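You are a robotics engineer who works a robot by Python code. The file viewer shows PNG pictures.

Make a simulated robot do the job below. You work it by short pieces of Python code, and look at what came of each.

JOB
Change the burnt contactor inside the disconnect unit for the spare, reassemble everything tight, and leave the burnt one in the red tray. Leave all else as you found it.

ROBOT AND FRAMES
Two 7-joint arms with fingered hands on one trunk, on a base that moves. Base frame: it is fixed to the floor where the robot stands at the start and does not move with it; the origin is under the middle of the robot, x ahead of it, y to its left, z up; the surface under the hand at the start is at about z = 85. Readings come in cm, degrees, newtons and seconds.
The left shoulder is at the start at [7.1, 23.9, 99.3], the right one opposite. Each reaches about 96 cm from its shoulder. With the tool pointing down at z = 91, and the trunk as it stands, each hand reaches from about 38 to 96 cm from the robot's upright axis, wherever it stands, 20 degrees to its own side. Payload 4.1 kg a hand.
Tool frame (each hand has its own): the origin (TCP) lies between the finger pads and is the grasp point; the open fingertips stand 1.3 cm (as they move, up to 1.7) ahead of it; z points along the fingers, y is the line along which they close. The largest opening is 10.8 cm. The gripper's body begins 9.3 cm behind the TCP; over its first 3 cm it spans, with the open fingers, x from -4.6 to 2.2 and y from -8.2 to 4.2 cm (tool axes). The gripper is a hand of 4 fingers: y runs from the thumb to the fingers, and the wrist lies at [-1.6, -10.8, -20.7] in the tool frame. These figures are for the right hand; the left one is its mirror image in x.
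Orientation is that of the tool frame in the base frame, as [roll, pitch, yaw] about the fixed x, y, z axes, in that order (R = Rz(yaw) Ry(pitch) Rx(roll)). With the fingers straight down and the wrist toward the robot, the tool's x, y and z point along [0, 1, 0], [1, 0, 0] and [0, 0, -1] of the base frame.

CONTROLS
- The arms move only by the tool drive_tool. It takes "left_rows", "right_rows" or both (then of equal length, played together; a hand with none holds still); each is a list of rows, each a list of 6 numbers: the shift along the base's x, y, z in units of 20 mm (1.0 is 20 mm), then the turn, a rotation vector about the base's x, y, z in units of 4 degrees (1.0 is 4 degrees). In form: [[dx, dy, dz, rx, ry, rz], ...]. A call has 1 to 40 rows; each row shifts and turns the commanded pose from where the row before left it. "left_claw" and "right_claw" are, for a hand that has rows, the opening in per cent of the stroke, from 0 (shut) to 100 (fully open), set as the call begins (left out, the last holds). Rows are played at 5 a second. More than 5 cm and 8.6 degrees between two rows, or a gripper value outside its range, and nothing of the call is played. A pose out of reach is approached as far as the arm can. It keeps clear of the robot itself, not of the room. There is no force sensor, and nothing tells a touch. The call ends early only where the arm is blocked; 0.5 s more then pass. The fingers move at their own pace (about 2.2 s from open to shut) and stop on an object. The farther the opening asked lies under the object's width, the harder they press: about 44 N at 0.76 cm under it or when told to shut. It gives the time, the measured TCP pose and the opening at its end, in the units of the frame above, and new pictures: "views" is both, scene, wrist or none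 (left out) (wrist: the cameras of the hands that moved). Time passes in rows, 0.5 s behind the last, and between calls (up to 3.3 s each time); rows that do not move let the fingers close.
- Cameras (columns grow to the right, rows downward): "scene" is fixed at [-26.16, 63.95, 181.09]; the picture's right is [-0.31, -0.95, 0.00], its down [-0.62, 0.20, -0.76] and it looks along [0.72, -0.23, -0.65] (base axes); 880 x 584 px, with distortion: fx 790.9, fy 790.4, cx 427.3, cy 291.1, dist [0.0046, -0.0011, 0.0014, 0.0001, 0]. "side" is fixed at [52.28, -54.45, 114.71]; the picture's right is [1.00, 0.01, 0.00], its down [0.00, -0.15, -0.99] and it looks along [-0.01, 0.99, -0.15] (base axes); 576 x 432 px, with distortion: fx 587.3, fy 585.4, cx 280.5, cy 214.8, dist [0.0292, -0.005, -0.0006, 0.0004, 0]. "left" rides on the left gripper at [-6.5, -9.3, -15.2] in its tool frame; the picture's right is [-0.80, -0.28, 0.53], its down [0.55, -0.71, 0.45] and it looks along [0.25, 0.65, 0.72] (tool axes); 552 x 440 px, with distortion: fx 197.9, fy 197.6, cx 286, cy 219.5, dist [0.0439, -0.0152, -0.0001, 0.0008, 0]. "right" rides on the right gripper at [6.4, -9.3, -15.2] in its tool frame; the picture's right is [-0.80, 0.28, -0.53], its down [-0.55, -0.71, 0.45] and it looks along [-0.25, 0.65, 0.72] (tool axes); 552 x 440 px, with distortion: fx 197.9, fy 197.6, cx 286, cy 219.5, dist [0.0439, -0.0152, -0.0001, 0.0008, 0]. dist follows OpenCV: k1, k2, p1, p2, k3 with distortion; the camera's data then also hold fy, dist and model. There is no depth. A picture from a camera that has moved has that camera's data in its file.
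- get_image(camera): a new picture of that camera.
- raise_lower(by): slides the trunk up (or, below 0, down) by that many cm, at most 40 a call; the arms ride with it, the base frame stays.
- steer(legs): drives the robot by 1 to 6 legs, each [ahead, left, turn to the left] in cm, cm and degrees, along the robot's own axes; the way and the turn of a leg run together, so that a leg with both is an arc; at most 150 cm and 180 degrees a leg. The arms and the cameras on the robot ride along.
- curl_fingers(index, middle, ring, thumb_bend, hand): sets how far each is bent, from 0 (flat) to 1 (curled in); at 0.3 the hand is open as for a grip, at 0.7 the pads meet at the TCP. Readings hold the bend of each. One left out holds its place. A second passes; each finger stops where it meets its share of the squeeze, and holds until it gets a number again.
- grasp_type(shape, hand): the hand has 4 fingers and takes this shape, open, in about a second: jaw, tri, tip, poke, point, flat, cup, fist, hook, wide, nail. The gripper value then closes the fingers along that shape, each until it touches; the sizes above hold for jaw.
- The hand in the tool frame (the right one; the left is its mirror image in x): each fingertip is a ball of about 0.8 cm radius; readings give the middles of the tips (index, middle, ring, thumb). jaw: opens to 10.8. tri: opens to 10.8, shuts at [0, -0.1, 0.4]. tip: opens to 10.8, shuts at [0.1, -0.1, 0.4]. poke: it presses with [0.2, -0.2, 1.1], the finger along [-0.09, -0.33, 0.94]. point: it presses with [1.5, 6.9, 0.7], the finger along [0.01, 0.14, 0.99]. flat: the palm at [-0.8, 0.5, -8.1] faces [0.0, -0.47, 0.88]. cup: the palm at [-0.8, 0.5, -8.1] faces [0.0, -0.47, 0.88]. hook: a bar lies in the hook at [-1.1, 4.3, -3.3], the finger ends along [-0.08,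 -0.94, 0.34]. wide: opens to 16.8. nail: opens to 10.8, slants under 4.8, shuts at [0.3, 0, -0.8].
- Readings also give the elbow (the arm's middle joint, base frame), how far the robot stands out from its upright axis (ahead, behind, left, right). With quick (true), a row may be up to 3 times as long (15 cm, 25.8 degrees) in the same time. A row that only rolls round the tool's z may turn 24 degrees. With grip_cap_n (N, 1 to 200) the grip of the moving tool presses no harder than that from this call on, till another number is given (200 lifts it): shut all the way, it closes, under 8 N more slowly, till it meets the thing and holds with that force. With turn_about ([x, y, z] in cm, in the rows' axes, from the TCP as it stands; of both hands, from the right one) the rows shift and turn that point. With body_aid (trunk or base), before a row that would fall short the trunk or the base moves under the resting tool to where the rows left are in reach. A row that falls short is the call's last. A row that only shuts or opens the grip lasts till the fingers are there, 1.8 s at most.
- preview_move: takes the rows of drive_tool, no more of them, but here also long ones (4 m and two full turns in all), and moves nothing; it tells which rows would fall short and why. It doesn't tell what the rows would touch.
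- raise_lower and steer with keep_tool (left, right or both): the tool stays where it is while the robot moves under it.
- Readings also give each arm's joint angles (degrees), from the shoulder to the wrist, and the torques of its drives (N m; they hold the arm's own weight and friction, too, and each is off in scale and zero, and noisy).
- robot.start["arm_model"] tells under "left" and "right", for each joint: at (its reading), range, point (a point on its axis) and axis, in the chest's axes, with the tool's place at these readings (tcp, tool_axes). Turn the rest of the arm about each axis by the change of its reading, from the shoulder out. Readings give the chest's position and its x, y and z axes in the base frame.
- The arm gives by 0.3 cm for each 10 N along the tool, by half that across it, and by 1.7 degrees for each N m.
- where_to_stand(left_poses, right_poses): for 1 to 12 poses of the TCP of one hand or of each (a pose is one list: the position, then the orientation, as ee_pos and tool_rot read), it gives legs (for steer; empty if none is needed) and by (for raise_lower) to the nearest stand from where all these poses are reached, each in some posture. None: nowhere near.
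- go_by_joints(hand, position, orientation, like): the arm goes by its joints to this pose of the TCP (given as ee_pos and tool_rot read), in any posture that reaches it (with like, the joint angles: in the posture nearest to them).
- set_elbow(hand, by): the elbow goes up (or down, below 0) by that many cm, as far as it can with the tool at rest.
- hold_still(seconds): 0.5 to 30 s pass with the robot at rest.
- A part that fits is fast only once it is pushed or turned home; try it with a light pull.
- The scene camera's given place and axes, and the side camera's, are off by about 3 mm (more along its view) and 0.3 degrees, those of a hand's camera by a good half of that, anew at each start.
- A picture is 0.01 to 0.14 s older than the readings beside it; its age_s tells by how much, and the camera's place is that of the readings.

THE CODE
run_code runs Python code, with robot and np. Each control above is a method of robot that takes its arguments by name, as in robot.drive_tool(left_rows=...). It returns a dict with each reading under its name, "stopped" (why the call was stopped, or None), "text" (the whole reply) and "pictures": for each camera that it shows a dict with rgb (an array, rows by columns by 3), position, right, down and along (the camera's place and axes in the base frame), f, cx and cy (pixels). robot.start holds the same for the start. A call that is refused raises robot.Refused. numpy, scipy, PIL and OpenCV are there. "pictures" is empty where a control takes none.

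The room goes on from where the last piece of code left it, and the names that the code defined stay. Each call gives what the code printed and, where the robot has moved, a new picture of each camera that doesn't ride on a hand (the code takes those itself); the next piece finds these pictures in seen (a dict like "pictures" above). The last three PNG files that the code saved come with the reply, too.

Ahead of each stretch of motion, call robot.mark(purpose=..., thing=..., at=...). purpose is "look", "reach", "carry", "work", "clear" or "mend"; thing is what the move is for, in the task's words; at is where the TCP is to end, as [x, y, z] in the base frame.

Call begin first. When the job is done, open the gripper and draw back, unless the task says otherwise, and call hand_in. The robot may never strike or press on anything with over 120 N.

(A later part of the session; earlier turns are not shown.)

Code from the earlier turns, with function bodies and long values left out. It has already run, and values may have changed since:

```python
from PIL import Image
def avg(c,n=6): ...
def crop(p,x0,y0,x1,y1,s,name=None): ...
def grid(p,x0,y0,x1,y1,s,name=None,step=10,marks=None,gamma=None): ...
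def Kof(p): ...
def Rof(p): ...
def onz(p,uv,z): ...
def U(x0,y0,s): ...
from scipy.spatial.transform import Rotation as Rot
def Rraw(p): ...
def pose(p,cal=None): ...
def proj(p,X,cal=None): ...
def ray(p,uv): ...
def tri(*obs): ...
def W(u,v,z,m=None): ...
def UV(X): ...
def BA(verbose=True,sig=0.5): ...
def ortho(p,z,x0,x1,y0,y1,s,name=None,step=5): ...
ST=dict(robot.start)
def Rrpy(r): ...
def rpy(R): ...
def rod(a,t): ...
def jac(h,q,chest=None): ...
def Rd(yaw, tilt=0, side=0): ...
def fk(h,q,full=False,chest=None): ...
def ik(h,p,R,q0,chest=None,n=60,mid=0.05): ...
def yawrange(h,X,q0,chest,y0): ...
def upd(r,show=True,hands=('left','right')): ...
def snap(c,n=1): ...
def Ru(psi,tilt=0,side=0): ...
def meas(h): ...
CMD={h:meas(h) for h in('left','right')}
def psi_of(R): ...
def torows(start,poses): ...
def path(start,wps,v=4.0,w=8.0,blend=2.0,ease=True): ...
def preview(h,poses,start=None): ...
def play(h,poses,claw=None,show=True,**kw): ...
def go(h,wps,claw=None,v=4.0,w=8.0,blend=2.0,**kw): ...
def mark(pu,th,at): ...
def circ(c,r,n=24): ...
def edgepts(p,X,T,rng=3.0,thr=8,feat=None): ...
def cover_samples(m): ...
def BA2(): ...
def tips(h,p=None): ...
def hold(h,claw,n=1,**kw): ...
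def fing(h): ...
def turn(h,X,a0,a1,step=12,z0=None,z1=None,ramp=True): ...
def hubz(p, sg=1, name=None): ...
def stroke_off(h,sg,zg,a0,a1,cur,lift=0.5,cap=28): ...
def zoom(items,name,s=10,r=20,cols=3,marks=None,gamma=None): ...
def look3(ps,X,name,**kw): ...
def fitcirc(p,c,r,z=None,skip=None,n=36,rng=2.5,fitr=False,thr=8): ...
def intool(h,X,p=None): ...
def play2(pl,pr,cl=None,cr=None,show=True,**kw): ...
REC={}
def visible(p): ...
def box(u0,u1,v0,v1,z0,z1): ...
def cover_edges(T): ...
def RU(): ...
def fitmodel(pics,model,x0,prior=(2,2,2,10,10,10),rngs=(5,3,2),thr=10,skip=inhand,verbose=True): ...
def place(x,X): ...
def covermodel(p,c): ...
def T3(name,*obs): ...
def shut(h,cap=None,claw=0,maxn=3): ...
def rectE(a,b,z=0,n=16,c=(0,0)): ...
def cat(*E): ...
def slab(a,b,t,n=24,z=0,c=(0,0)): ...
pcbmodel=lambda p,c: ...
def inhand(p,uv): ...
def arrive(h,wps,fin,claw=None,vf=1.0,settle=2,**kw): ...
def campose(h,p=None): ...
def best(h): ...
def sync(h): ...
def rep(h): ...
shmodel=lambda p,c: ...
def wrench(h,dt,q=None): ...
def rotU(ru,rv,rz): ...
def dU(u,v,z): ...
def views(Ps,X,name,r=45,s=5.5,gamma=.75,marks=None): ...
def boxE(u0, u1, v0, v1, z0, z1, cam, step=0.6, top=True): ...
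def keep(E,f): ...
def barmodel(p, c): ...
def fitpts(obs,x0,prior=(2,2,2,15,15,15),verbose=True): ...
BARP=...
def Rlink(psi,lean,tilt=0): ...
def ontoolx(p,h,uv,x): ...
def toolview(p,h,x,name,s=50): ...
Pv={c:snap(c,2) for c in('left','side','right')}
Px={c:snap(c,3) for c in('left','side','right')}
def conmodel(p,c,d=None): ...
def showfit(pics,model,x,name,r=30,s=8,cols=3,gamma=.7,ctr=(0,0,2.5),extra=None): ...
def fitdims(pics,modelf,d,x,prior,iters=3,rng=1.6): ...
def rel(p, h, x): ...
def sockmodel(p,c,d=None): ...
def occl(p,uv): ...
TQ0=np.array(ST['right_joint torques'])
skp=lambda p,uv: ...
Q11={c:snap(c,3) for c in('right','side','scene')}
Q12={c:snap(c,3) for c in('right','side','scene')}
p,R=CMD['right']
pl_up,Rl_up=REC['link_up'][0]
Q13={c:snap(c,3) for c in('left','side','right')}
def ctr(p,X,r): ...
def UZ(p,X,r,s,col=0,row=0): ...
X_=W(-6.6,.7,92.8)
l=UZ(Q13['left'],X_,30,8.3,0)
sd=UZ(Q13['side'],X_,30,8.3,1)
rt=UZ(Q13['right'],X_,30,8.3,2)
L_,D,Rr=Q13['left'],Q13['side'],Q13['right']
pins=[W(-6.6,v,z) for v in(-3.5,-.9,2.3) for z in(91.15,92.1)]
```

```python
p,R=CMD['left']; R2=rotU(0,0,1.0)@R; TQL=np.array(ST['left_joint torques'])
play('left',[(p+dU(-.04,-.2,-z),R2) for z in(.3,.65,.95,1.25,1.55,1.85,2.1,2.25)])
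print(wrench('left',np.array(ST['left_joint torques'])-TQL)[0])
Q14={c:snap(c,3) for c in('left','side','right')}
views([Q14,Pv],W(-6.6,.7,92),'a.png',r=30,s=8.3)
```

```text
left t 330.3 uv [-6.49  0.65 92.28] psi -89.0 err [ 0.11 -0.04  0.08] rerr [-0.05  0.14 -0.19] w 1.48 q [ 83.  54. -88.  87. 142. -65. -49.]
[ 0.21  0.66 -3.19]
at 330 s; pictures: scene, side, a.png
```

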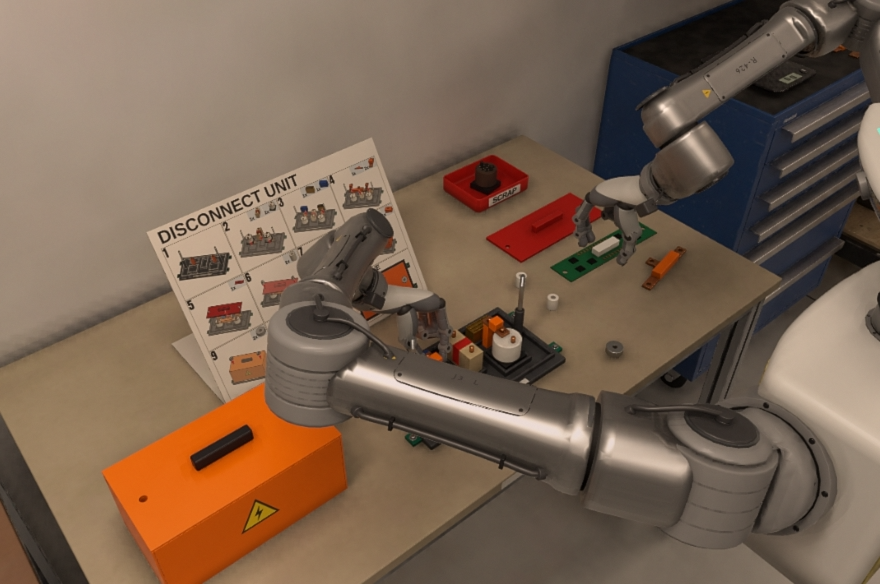

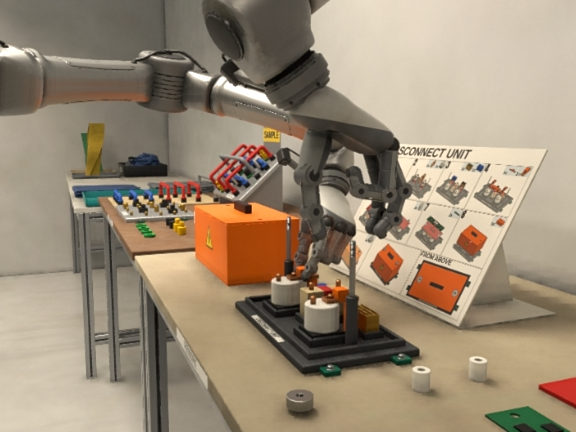

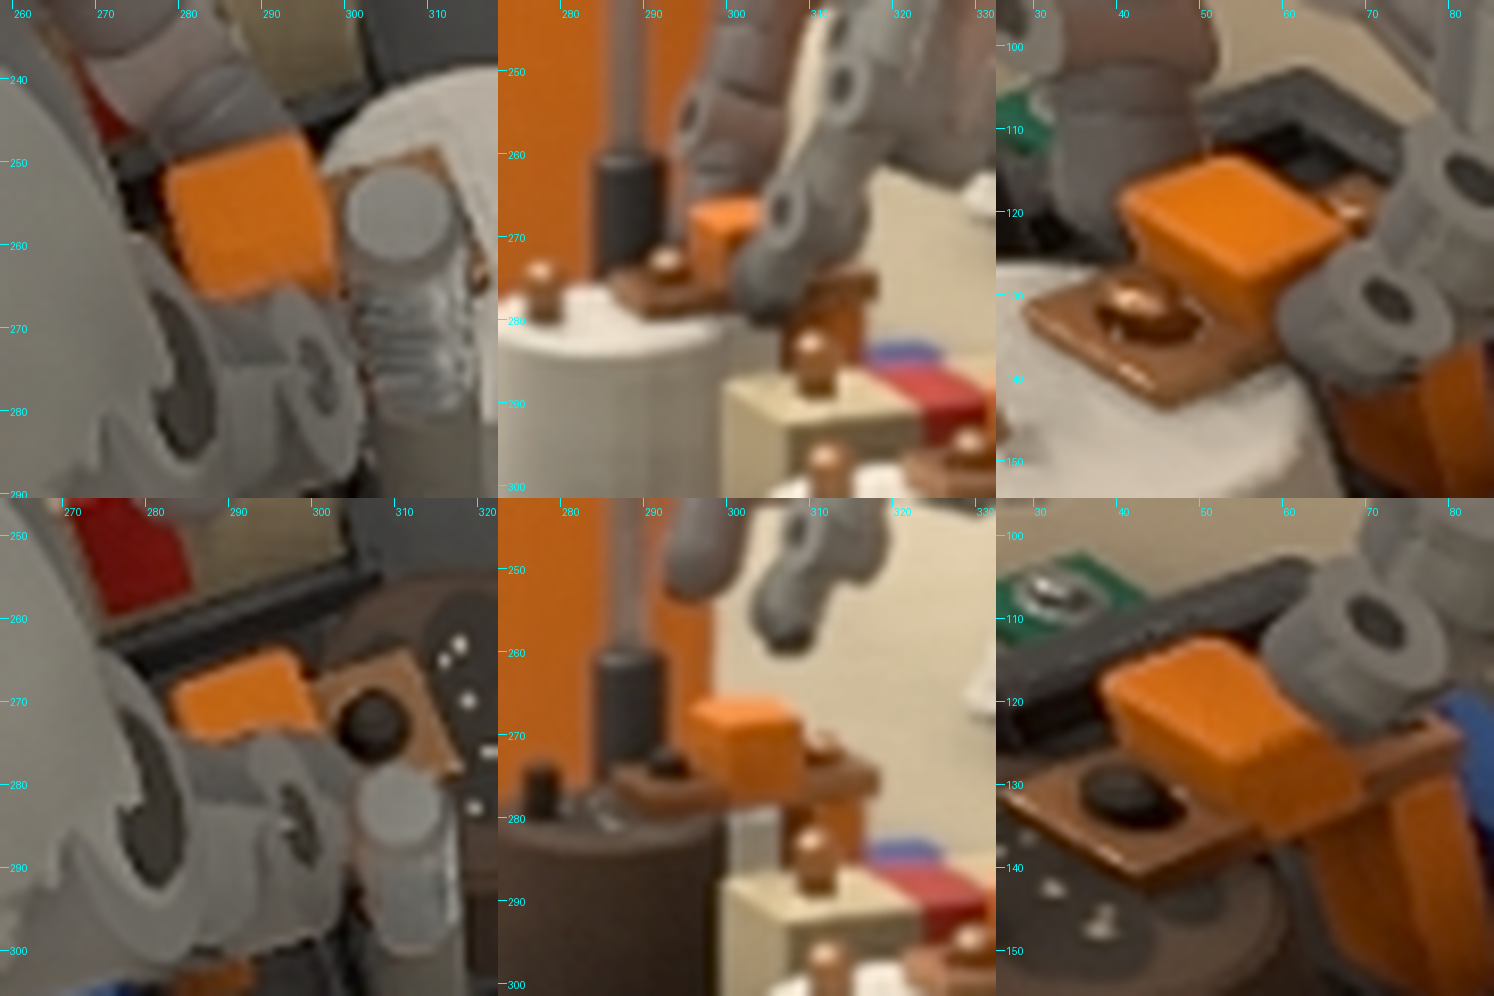

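```python
print(REC.keys())
for k,v in REC.items():
    print(k, type(v), (list(v.keys()) if isinstance(v,dict) else len(v)))
rep('left'); rep('right')
print(ST.keys())
```

```text
dict_keys(['nutR_on', 'nutR_tab', 'nutL_on', 'nutL_tab', 'cover_on', 'cover_tab', 'pcb_on', 'pcb_mid', 'pcb_tab_held', 'pcb_tab', 'spR_on', 'spL_on', 'spL_tab', 'sh_on', 'sh_mid', 'sh_tab_held', 'sh_tab', 'bar_on', 'bar_up', 'bar_tab', 'link_on', 'link_up', 'con_on', 'con_up'])
nutR_on <class 'tuple'> 2
nutR_tab <class 'tuple'> 2
nutL_on <class 'tuple'> 2
nutL_tab <class 'tuple'> 2
cover_on <class 'tuple'> 2
cover_tab <class 'tuple'> 2
pcb_on <class 'tuple'> 2
pcb_mid <class 'tuple'> 2
pcb_tab_held <class 'tuple'> 2
pcb_tab <class 'tuple'> 2
spR_on <class 'tuple'> 2
spL_on <class 'tuple'> 2
spL_tab <class 'tuple'> 2
sh_on <class 'tuple'> 2
sh_mid <class 'tuple'> 2
sh_tab_held <class 'tuple'> 2
sh_tab <class 'tuple'> 2
bar_on <class 'tuple'> 2
bar_up <class 'tuple'> 3
bar_tab <class 'tuple'> 2
link_on <class 'tuple'> 3
link_up <class 'tuple'> 3
con_on <class 'tuple'> 3
con_up <class 'tuple'> 3
left t 330.3 uv [-6.49  0.65 92.28] psi -89.0 err [ 0.11 -0.04  0.08] rerr [-0.05  0.14 -0.19] w 1.48 q [ 83.  54. -88.  87. 142. -65. -49.]
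right t 330.3 uv [ 22.19  -6.47 104.4 ] psi 0.0 err [ 0.19 -0.47  0.4 ] rerr [ 0.18 -0.17  0.03] w 5.42 q [ 114.   64. -101.  128. -110.   66.  -85.]
dict_keys(['stopped', 'text', 'time_s', 'left_ee_pos', 'left_tool_rot', 'left_grip_width', 'left_shape', 'left_bend', 'left_fingertips', 'left_joint angles', 'left_joint torques', 'left_elbow', 'right_ee_pos', 'right_tool_rot', 'right_grip_width', 'right_shape', 'right_bend', 'right_fingertips', 'right_joint angles', 'right_joint torques', 'right_elbow', 'trunk travel left (down, up)', 'robot x, y, heading', 'stands out', 'chest position', 'chest axes', 'pictures', 'arm_model', "right joints allow a turn about the tool's z of", "left joints allow a turn about the tool's z of"])
at 330 s; pictures: none, as the robot has not moved
```

```python
for k,v in REC.items():
    T=v[0]
    try:
        print(k, UV(T[0]).round(2), 'psi %.1f'%psi_of(T[1]), [type(x).__name__ for x in v], (list(v[1].keys())[:6] if isinstance(v[1],dict) else ''))
    except Exception as e: print(k,'ERR',e,[type(x) for x in v])
S0=snap('scene',2); D0=snap('side',2); R0=snap('right',2); L0=snap('left',2)
Image.fromarray(S0['rgb']).save('s.png'); Image.fromarray(D0['rgb']).save('d.png'); Image.fromarray(R0['rgb']).save('r.png')
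```

```text
nutR_on [ 11.24  -0.09 101.16] psi 45.6 ['tuple', 'dict'] ['position', 'right', 'down', 'along', 'f', 'cx']
nutR_tab [ 22.39 -12.    86.53] psi 9.8 ['tuple', 'dict'] ['position', 'right', 'down', 'along', 'f', 'cx']
nutL_on [-11.17   0.04 101.18] psi 82.6 ['tuple', 'dict'] ['position', 'right', 'down', 'along', 'f', 'cx']
nutL_tab [-22.63   7.07  86.81] psi 4.7 ['tuple', 'dict'] ['position', 'right', 'down', 'along', 'f', 'cx']
cover_on [ 0.05 -0.11 99.87] psi -0.1 ['tuple', 'dict'] ['left', 'side', 'right']
cover_tab [-41.83   0.82  98.46] psi -0.1 ['tuple', 'dict'] ['position', 'right', 'down', 'along', 'f', 'cx']
pcb_on [-0.13  0.28 97.73] psi 0.1 ['tuple', 'dict'] ['side', 'right', 'scene']
pcb_mid [ 0.17  0.28 99.65] psi -0.1 ['tuple', 'dict'] ['side', 'right', 'scene']
pcb_tab_held [43.24  8.11 86.55] psi -0.1 ['tuple', 'dict'] ['position', 'right', 'down', 'along', 'f', 'cx']
pcb_tab [43.07  8.14 86.48] psi -0.1 ['tuple', 'dict'] ['position', 'right', 'down', 'along', 'f', 'cx']
spR_on [10.77  0.15 95.56] psi -0.2 ['tuple', 'dict'] ['side', 'right']
spL_on [-11.34   0.07  95.44] psi 0.2 ['tuple', 'dict'] ['side', 'right']
spL_tab [22.42 11.03 86.8 ] psi 0.1 ['tuple', 'dict'] ['position', 'right', 'down', 'along', 'f', 'cx']
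sh_on [ 0.12  0.21 95.26] psi 0.2 ['tuple', 'dict'] ['side', 'right', 'scene']
sh_mid [ 0.15  0.39 99.46] psi -0.0 ['tuple', 'dict'] ['side', 'right', 'scene']
sh_tab_held [39.98 20.78 87.  ] psi 0.2 ['tuple', 'dict'] ['position', 'right', 'down', 'along', 'f', 'cx']
sh_tab [39.93 20.78 87.02] psi 0.2 ['tuple', 'dict'] ['position', 'right', 'down', 'along', 'f', 'cx']
bar_on [ 2.91 -3.41 92.63] psi -0.4 ['tuple', 'dict'] ['side', 'right', 'scene']
bar_up [ 2.79 -3.36 95.56] psi -0.0 ['tuple', 'dict', 'ndarray'] ['side', 'right', 'scene']
bar_tab [50.85 -2.42 86.72] psi 0.2 ['tuple', 'dict'] ['right', 'scene']
link_on [-6.58  0.76 92.33] psi -89.8 ['tuple', 'dict', 'tuple'] ['left', 'side', 'right']
link_up [-6.56  0.89 94.44] psi -89.8 ['tuple', 'dict', 'tuple'] ['left', 'side', 'right']
con_on [-6.59 -2.23 90.79] psi -39.9 ['tuple', 'dict', 'tuple'] ['side', 'right']
con_up [-6.61 -2.19 91.67] psi -39.9 ['tuple', 'dict', 'tuple'] ['side', 'right']
at 330 s; pictures: s.png, d.png, r.png
```

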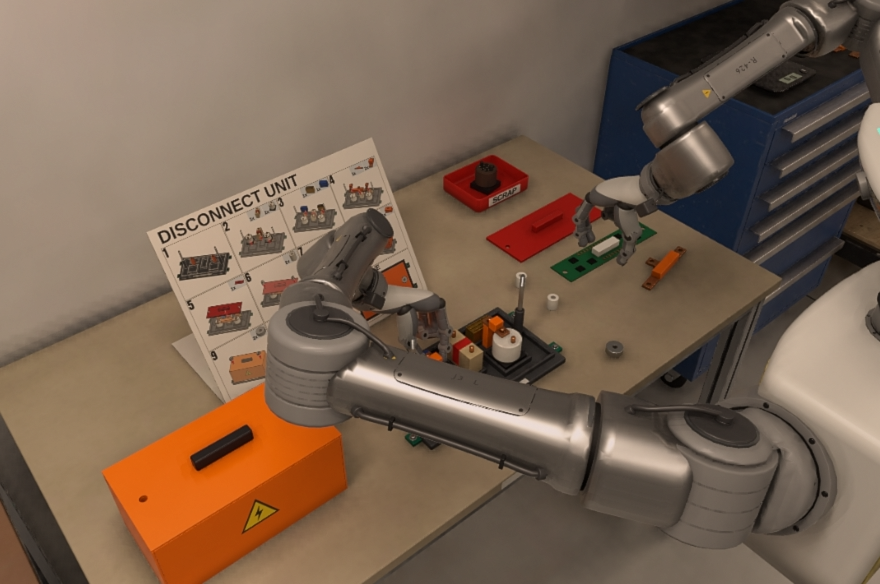

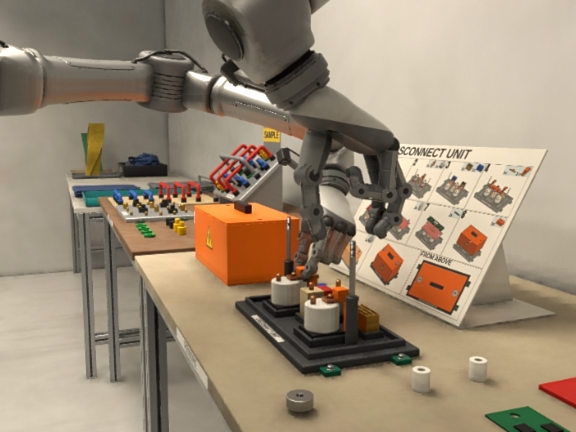

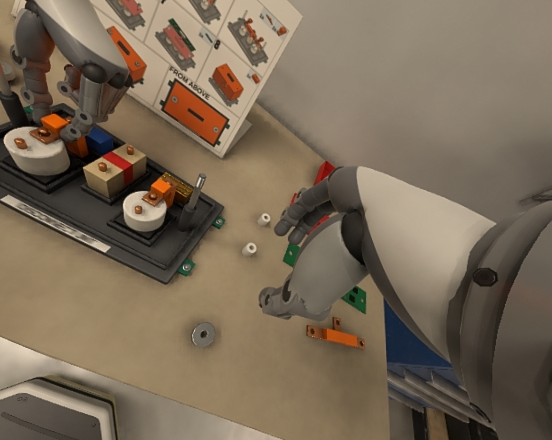

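```python
mark('clear','left link',W(-42,1,105))
hold('left',28,n=3); fing('left')
p0,R0_=CMD['left']; u0=UV(p0)
wps=[(W(u0[0],u0[1],95.0),R0_,1.5),(W(u0[0],u0[1],106),R0_,3.5),(W(-42,1,106),Ru(0),4)]
poses=path(CMD['left'],wps,blend=1.5)
print(len(poses)); 
for p,R in poses: print(UV(p).round(1), round(psi_of(R)), end=' | ')
preview('left',poses)
Ra=snap('right',2); Da=snap('side',2); La=snap('left',2)
look3([Ra,Da,La],W(-6.6,0,92),'a.png',r=40,s=5,gamma=.75)
```

```text
left t 332.1 uv [-6.43  0.67 92.13] psi -89.0 err [ 0.17 -0.02 -0.07] rerr [-0.02  0.15 -0.2 ] w 3.09 q [ 83.  54. -88.  87. 141. -65. -49.]
 tips [[0.08, 2.35, 0.45], [0.88, -0.46, -5.17], [2.74, -0.87, -6.02], [0.15, -2.41, 0.33]] bend [0.58, 0.93, 0.95, 0.58] tq [32.48, 6.29, 7.54, -1.01, 0.12, -0.1, 0.13]
18
[-6.6  0.7 92.7] -89 | [-6.6  0.7 94.1] -89 | [-6.6  0.7 96.4] -89 | [-6.6  0.7 99.8] -89 | [ -6.6   0.7 103.3] -89 | [ -7.6   0.7 105.7] -86 | [-10.4   0.7 106. ] -79 | [-13.5   0.8 106. ] -72 | [-16.6   0.8 106. ] -64 | [-19.5   0.8 106. ] -57 | [-22.6   0.8 106. ] -49 | [-25.7   0.9 106. ] -41 | [-28.8   0.9 106. ] -33 | [-31.9   0.9 106. ] -25 | [-35.    0.9 106. ] -17 | [-38.1   1.  106. ] -10 | [-40.9   1.  106. ] -3 | [-42.   1. 106.] 0 | every row is in reach
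left fingertips at the last pose, as now bent (base frame): [[44.9, 70.4, 105.5], [41.9, 70.2, 111.1], [41.0, 71.8, 112.0], [40.4, 68.8, 105.7]]
at 332 s; pictures: scene, side, a.png
```

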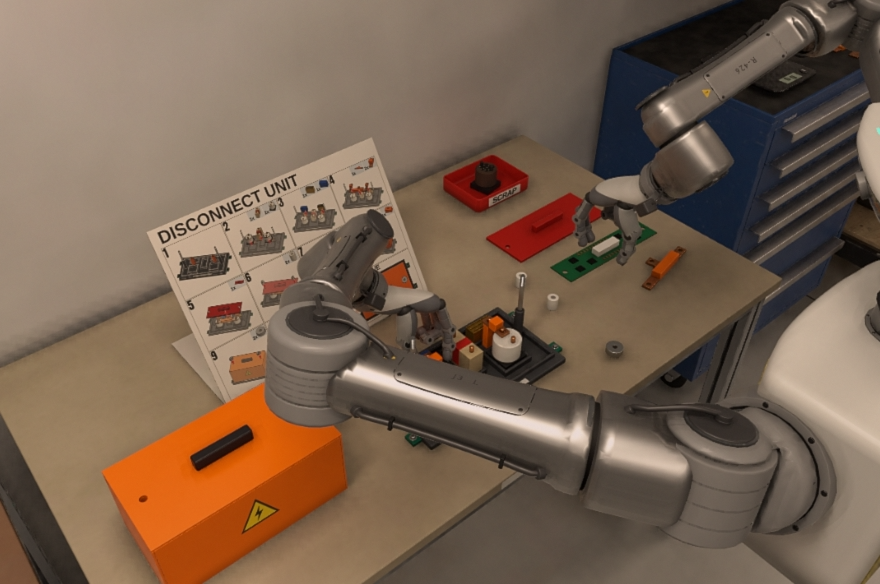

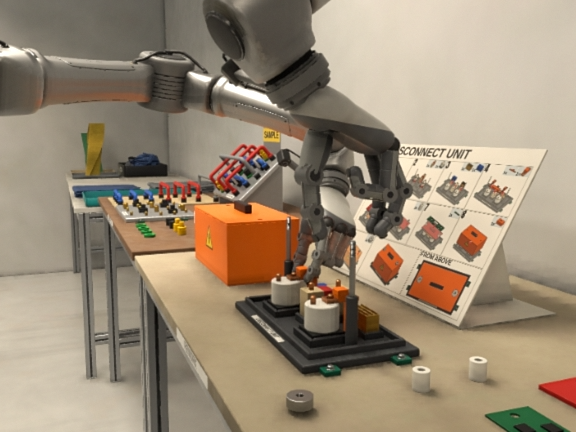

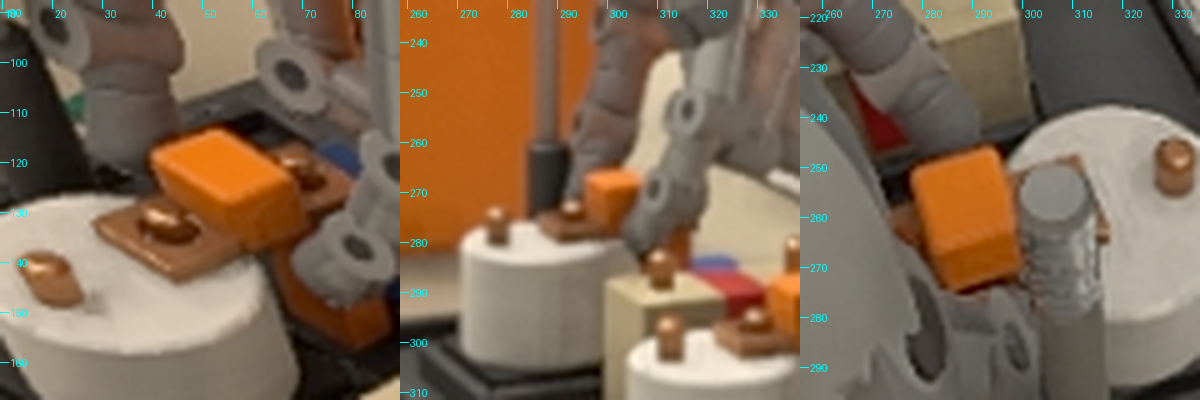

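```python
play('left',poses+[poses[-1]])
Sa=snap('scene',3); Ra=snap('right',3); Da=snap('side',2)
print(BARP)
Xb=W(47.5,-3.2,85.5)
look3([Sa,Ra,REC['bar_tab'][1]['right']],Xb,'a.png',r=40,s=7,gamma=.75)
for p in [Sa,Ra,REC['bar_tab'][1]['right']]: print(ctr(p,Xb,40))
look3([Sa,Ra,Da],W(0,0,91),'b.png',r=70,s=4,gamma=.75)
```

```text
left t 336.9 uv [-41.69   1.16 105.94] psi -0.1 err [ 0.31  0.16 -0.06] rerr [-0.13  0.06 -0.15] w 3.09 q [  98.  104. -106.  118.   77.  -43.   42.]
{'sNL': (-4, -0.87, 1.58), 'sFL': (-4, 0.87, 1.58), 'sFR': (4, 0.87, 1.58), 'sNR': (4, -0.87, 1.58), 'bNL': (-7.55, -0.84, 0.42), 'bFL': (-7.55, 0.84, 0.42), 'hL': (-6.62, 0, 0.42), 'hT': (0, 2.65, 0.42), 'hR': (6.62, 0, 0.42), 'bNR': (7.55, -0.84, 0.42), 'bFR': (7.55, 0.84, 0.42)}
(np.int64(624), np.int64(226))
(np.int64(298), np.int64(298))
(np.int64(200), np.int64(212))
at 337 s; pictures: scene, side, a.png, b.png
```

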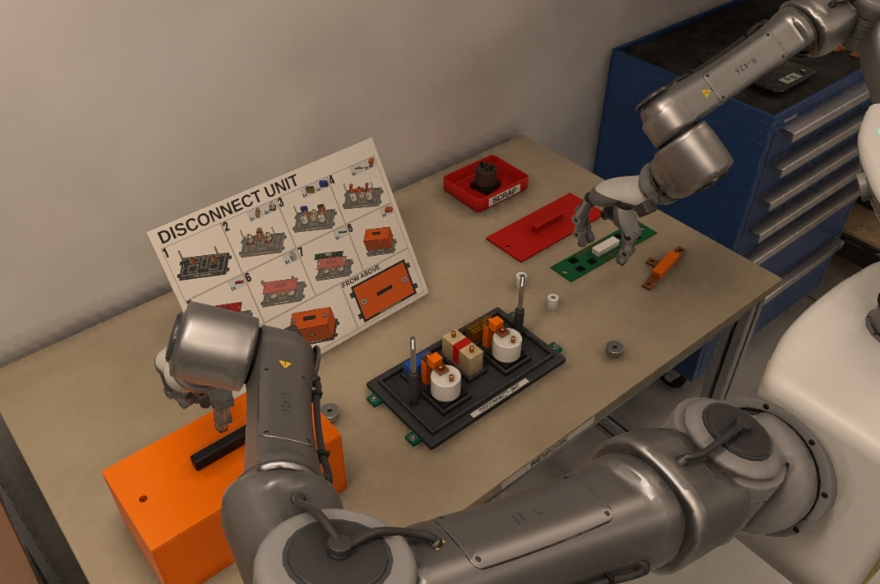

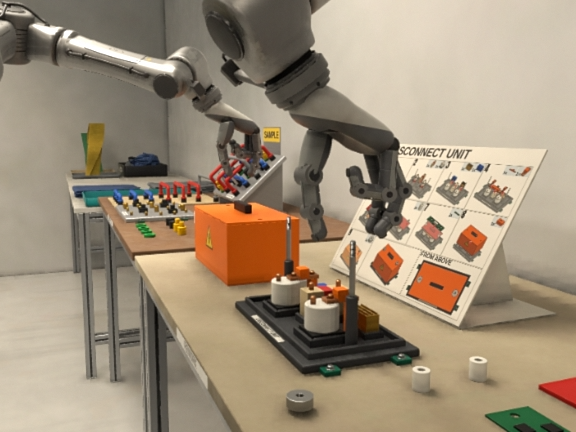

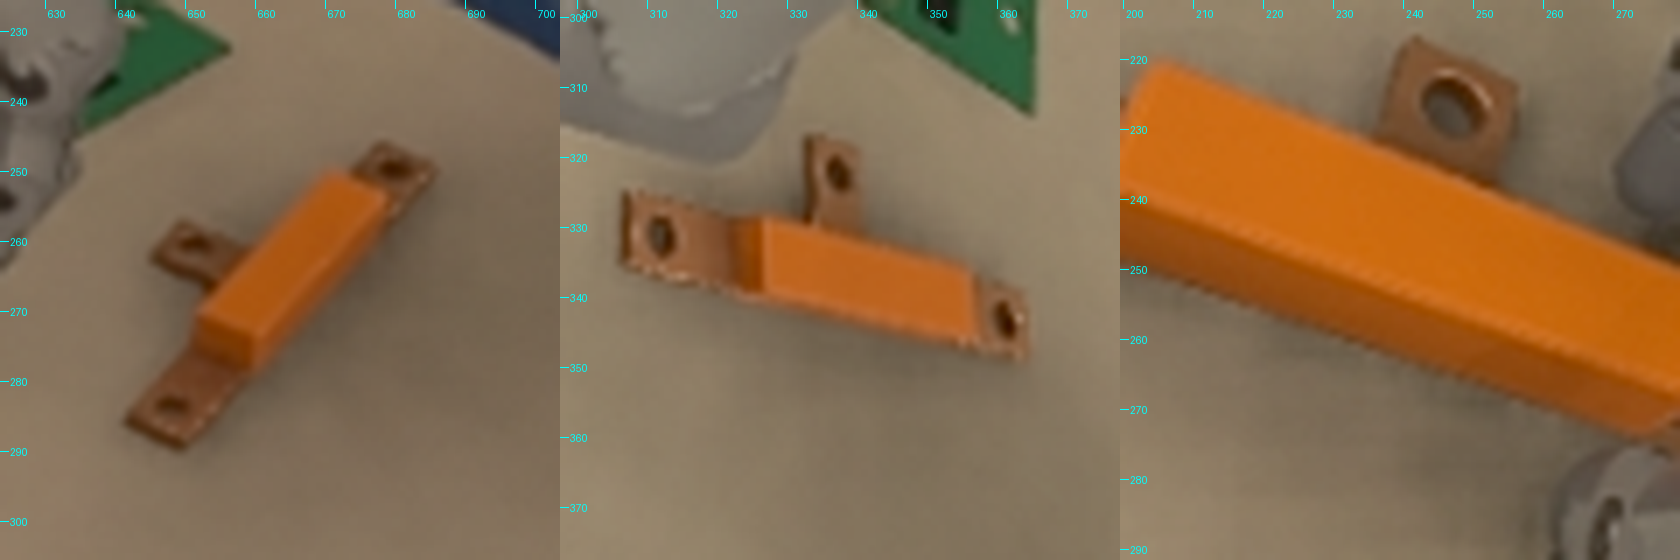

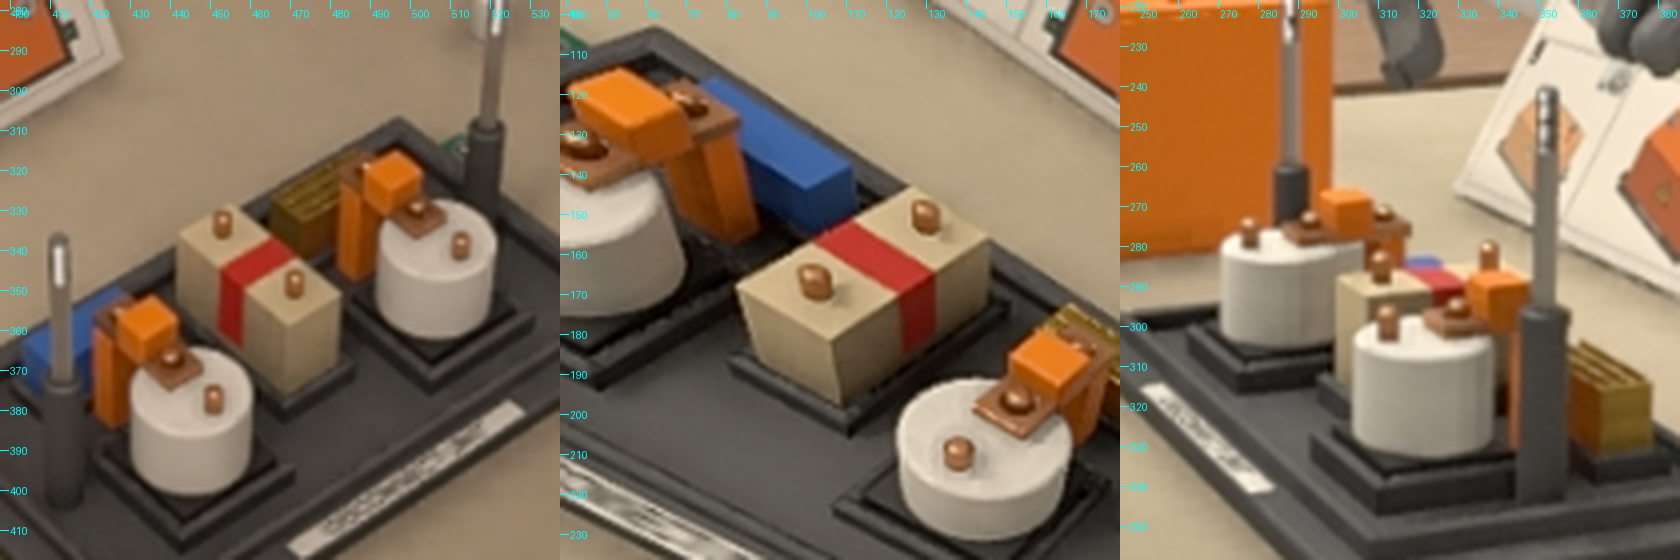

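```python
Rb=REC['bar_tab'][1]['right']
a=UZ(Sa,Xb,40,7,0); b=UZ(Ra,Xb,40,7,1); c=UZ(Rb,Xb,40,7,2)
obs=[(Sa,BARP['hL'],a(174,405)),(Sa,BARP['hT'],a(194,243)),(Sa,BARP['hR'],a(395,168)),(Sa,BARP['sFL'],a(198,316)),(Sa,BARP['sNL'],a(253,340)),(Sa,BARP['sFR'],a(333,171)),(Sa,BARP['sNR'],a(388,193)),
 (Ra,BARP['hL'],b(661,236)),(Ra,BARP['hT'],b(838,172)),(Ra,BARP['hR'],b(1005,319)),(Ra,BARP['sFL'],b(763,215)),(Ra,BARP['sNL'],b(765,293)),(Ra,BARP['sFR'],b(970,270)),(Ra,BARP['sNR'],b(975,342)),
 (Rb,BARP['hT'],c(1455,103)),(Rb,BARP['sFL'],c(1160,57))]
xbt=fitpts(obs,[47.5,-3.2,85.0,0,0,12])
X0=W(0,0,91)
a=UZ(Sa,X0,70,4,0); b=UZ(Ra,X0,70,4,1); c=UZ(Da,X0,70,4,2)
T3('pinL',(Sa,a(213,395)),(Da,c(1249,225)))
T3('pinR',(Sa,a(461,240)),(Ra,b(959,448)),(Da,c(1387,313)))
T3('pinF',(Sa,a(294,277)),(Ra,b(813,274)),(Da,c(1381,257)))
Pb=REC['bar_up'][1]
print(REC['bar_up'][2]); print(Pb.keys())
look3([Pb['right'],Pb['side'],Pb['scene']],W(1,-3.5,95),'a.png',r=70,s=4,gamma=.75)
Pb=REC['bar_on'][1]
look3([Pb['right'],Pb['side'],Pb['scene']],W(1,-3.5,92),'b.png',r=70,s=4,gamma=.75)
for k in ['bar_on','bar_up']: print(k, REC[k][1]['right']['Fright'].round(2).tolist())
print(REC['bar_tab'][1]['right']['Fright'])
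```

```text
fit [47.46 -3.04 85.04  2.87  0.61 11.82] res [-0.7, 0.0, -0.0, -0.1, -0.9, 0.2, -0.4, -0.9, 0.1, -0.2, -0.6, -0.4, -0.3, 0.3, 0.3, -0.3, 0.7, 0.5, 0.1, 0.0, 0.5, 0.2, 0.0, -0.4, 0.4, 0.2, 0.2, -0.1, -0.0, 1.0, -1.5, 0.5]
pinL [-6.65 -3.56 91.9 ] [(-0.0, -0.0), (-0.0, 0.0)]
pinR [ 6.52 -3.45 91.98] [(-0.1, -0.1), (-0.2, 0.3), (0.2, -0.1)]
pinF [-0.1  -0.81 92.  ] [(-0.1, -0.1), (-0.0, 0.1), (-0.0, -0.1)]
[-0.19 -3.32 94.08 -3.69 -0.83  0.63]
dict_keys(['side', 'right', 'scene'])
bar_on [[1.77, 1.22, 0.4], [-1.13, 1.15, 0.29], [-2.68, -0.54, -6.89], [0.01, -1.53, 0.27]]
bar_up [[0.8, 1.4, 0.5], [-1.29, 1.19, 0.28], [-2.69, -0.45, -7.15], [0.05, -1.47, 0.32]]
[[ 0.91  2.44  0.41]
 [-0.88  2.39  0.38]
 [-2.7  -0.77 -6.03]
 [-0.21 -2.54  0.27]]
at 337 s; pictures: a.png, b.png
```

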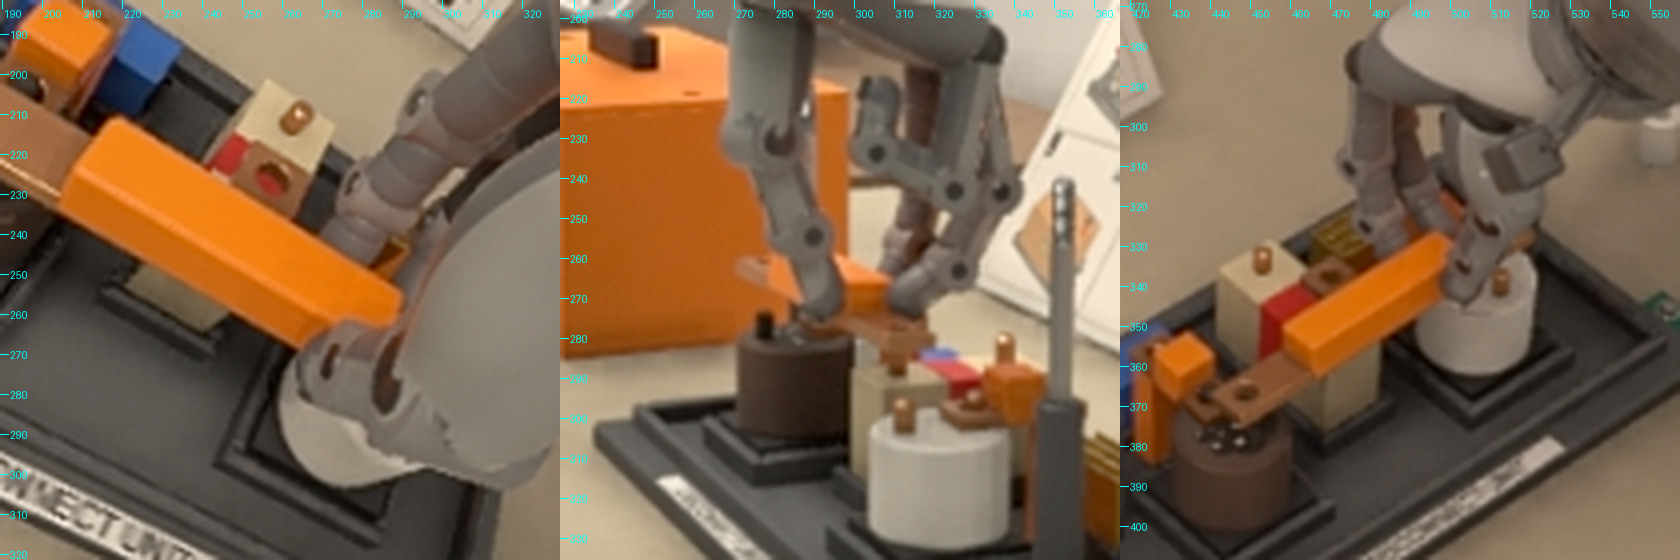

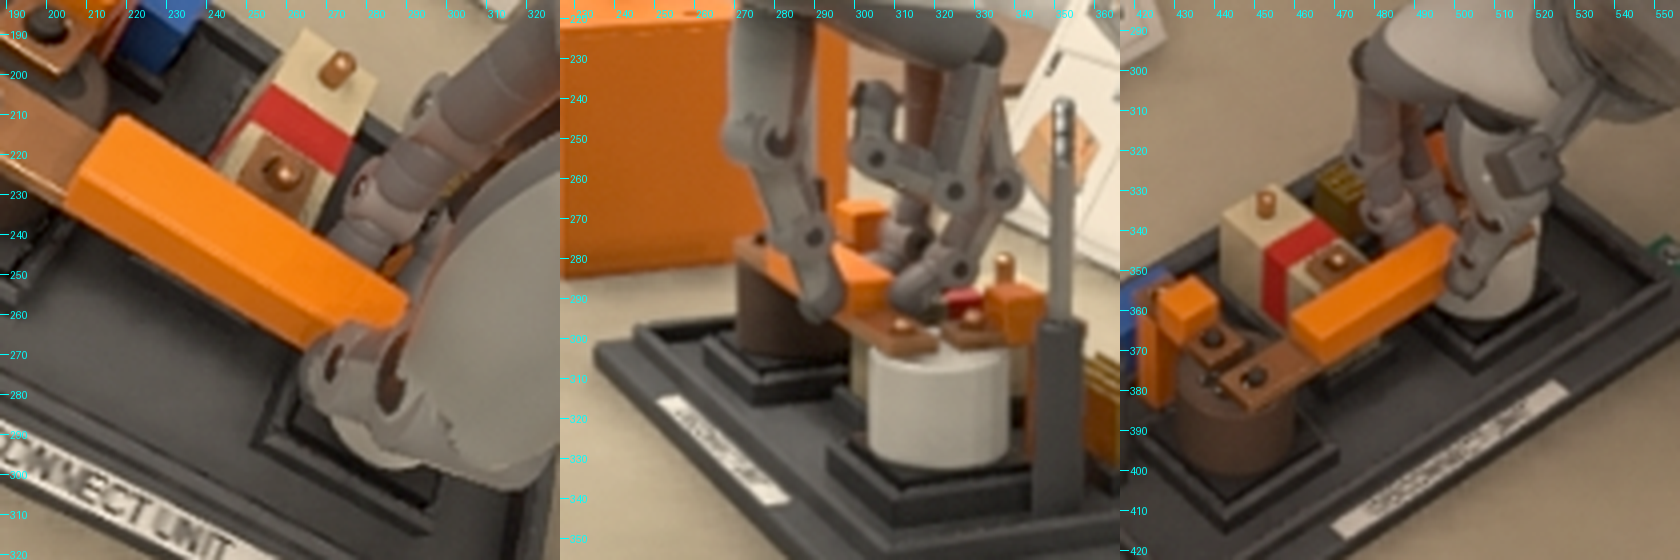

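```python
xbt=np.array([47.46,-3.04,85.0,0,0,11.8])
G=place(xbt,[[2.3,0.15,1.5]])[0]; print(UV(G))
mark('reach','busbar',G)
sync('right')
g=UV(G)
ok=arrive('right',[(W(g[0]-2,g[1],97),Ru(11.8)),(W(g[0],g[1],89.2),Ru(11.8),2.5)],None,claw=32,settle=2)
Rc=snap('right',2); Sc=snap('scene',2)
mk=place(xbt,list(BARP.values()))
look3([Rc,Sc],place(xbt,[[0,0,1]])[0],'a.png',r=75,s=5,gamma=.75,marks=mk)
fing('right')
Tt=tips('right'); B=RU()@Rot.from_rotvec(np.radians(xbt[3:])).as_matrix(); print(((Tt-W(*xbt[:3]))@B).round(2))
```

```text
[49.68 -2.42 86.5 ]
right t 340.6 uv [49.77 -2.22 88.68] psi 11.6 err [ 0.09  0.2  -0.52] rerr [-0.27 -0.06 -0.24] w 3.27 q [  90.   91. -119.  107. -108.   20. -143.]
 tips [[0.88, 2.44, 0.55], [-0.91, 2.52, 0.38], [-2.63, -0.75, -6.07], [-0.21, -2.58, 0.27]] bend [0.57, 0.57, 0.95, 0.58] tq [13.28, 3.14, 8.74, -1.8, 0.19, -0.31, -0.21]
[[ 1.53  2.8   3.13]
 [ 3.32  2.87  3.31]
 [ 5.   -0.39  9.77]
 [ 2.6  -2.22  3.43]]
at 341 s; pictures: scene, side, a.png
```

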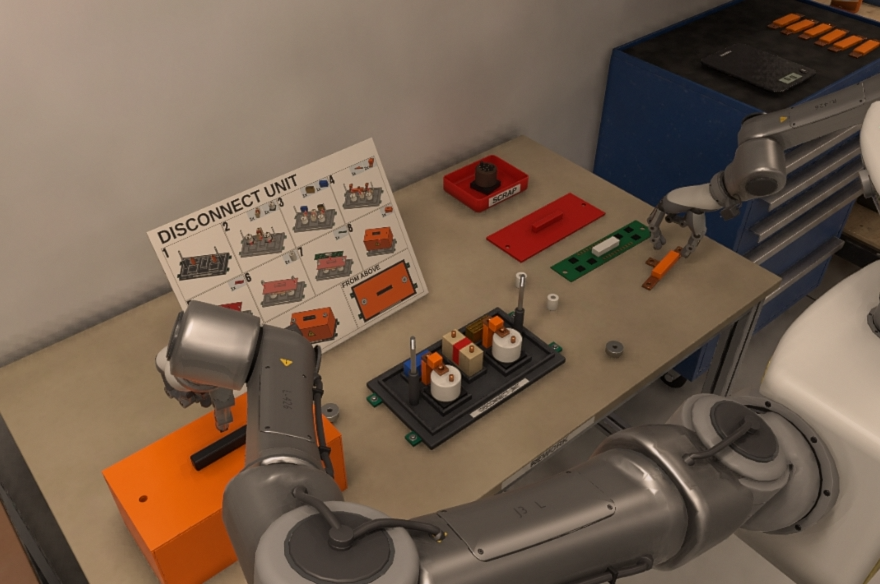

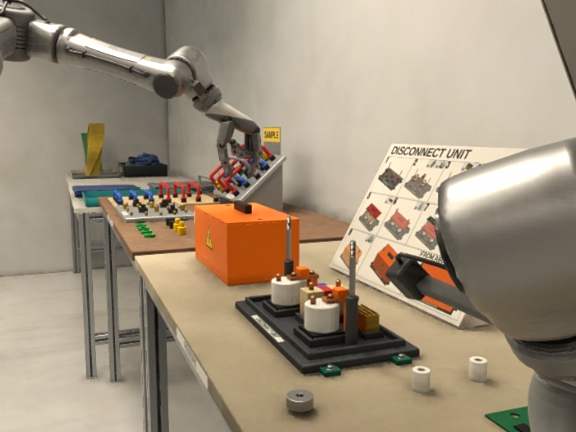

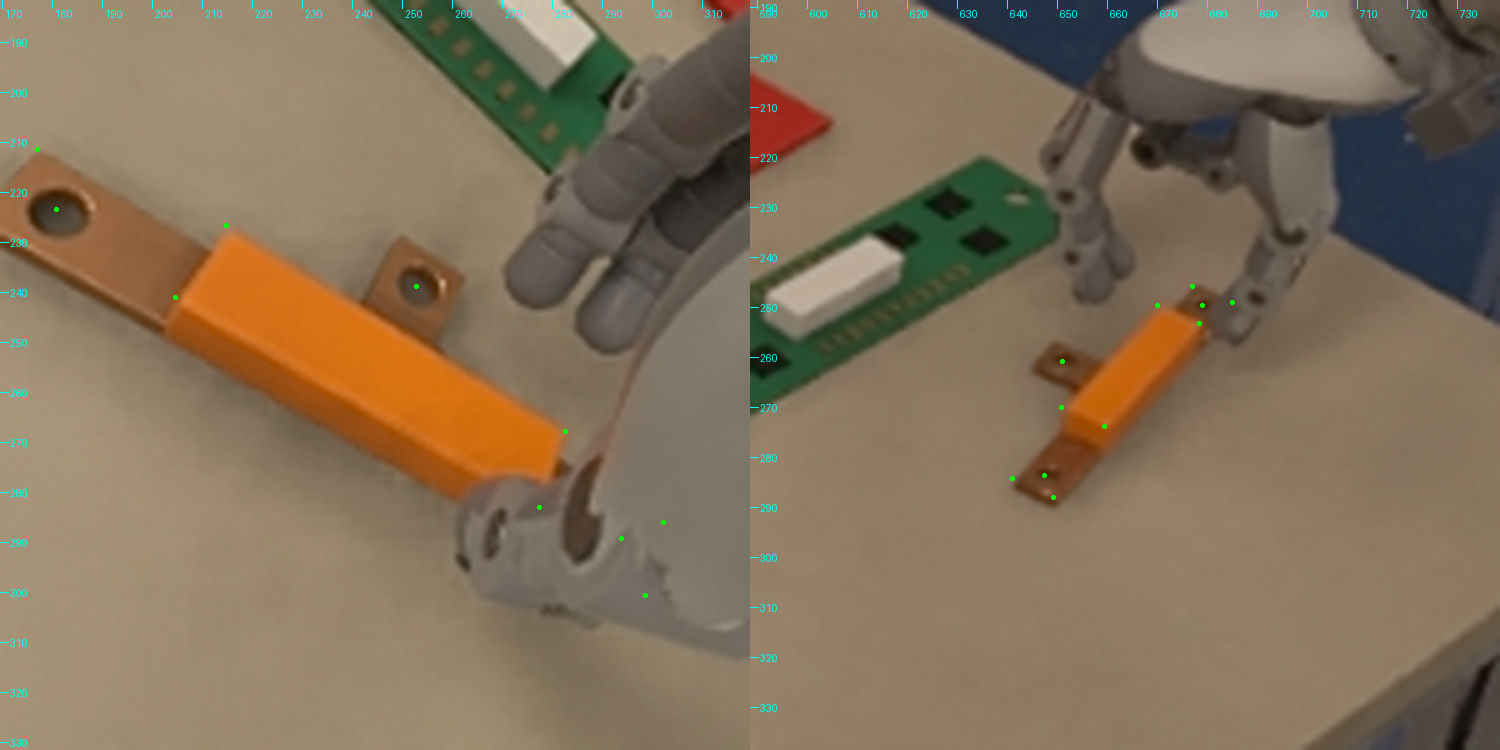

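```python
print(UV(campose('right')[0]), UV(meas('right')[0]), ST['chest position'])
sync('right')
G=place(xbt,[[2.3,0.10,1.5]])[0]
go('right',[(G,Ru(11.8))],v=1.0,blend=0)
print(UV(campose('right')[0]), UV(meas('right')[0]))
Tt=tips('right'); print(((Tt-W(*xbt[:3]))@B).round(2))
```

```text
[49.81 -2.24 88.67] [49.73 -2.2  88.69] [7.08, 1.38, 119.47]
right t 341.8 uv [49.6  -2.47 86.71] psi 12.0 err [-0.09  0.    0.21] rerr [0.38 0.3  0.25] w 3.27 q [  88.   89. -118.  106. -110.   18. -141.]
[49.58 -2.46 86.81] [49.62 -2.48 86.61]
[[ 1.33  2.55  1.06]
 [ 3.12  2.63  1.22]
 [ 4.91 -0.62  7.66]
 [ 2.44 -2.47  1.34]]
at 342 s; pictures: scene, side
```

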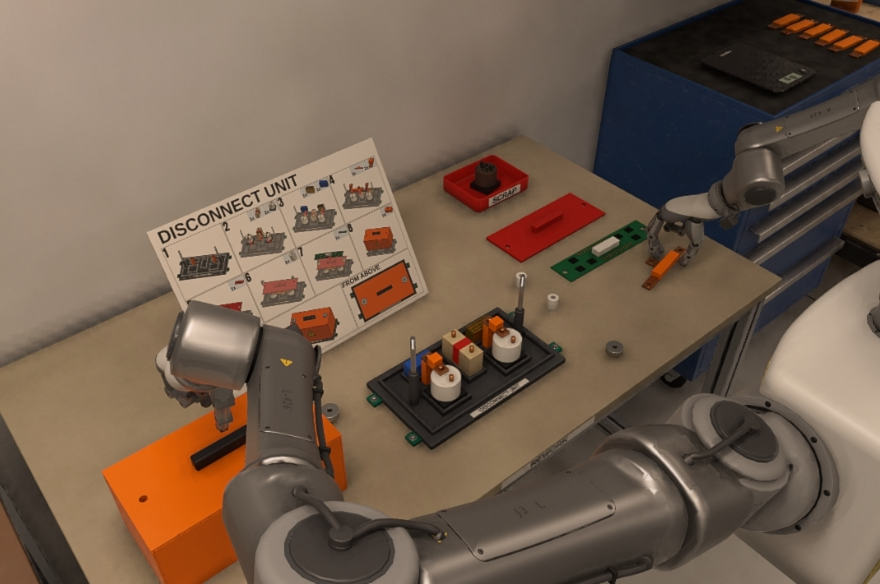

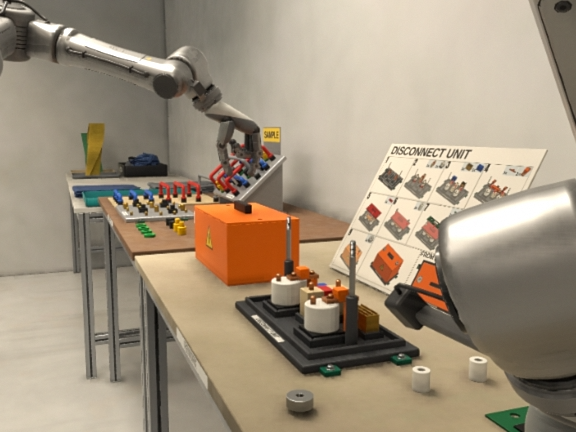

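```python
p,R=CMD['right']; p2=p+dU(0.08,0.02,-0.15)
play('right',[(p2,R)]*3,claw=0,grip_cap_n=20,show=False)
for i in range(3):
    if ST['right_bend'][2]>=0.985: break
    hold('right',None,n=1,show=False)
rep('right'); fing('right')
Rc=snap('right',2); Sc=snap('scene',2)
look3([Rc,Sc],place(xbt,[[0,0,1]])[0],'a.png',r=75,s=5,gamma=.75,marks=mk)
Tt=tips('right'); print(((Tt-W(*xbt[:3]))@B).round(2))
```

```text
right t 343.5 uv [49.7  -2.34 86.58] psi 12.0 err [-0.07  0.11  0.23] rerr [0.44 0.23 0.23] w 1.01 q [  87.   89. -118.  105. -110.   17. -141.]
 tips [[0.94, 1.12, 0.48], [-1.03, 1.16, 0.39], [-2.66, -0.71, -6.61], [-0.07, -1.71, 0.37]] bend [0.67, 0.67, 0.99, 0.64] tq [13.44, 4.66, 8.58, -1.73, 0.09, -0.33, -0.14]
[[ 1.42  1.41  1.05]
 [ 3.39  1.46  1.12]
 [ 5.09 -0.41  8.11]
 [ 2.44 -1.42  1.15]]
at 343 s; pictures: scene, side, a.png
```

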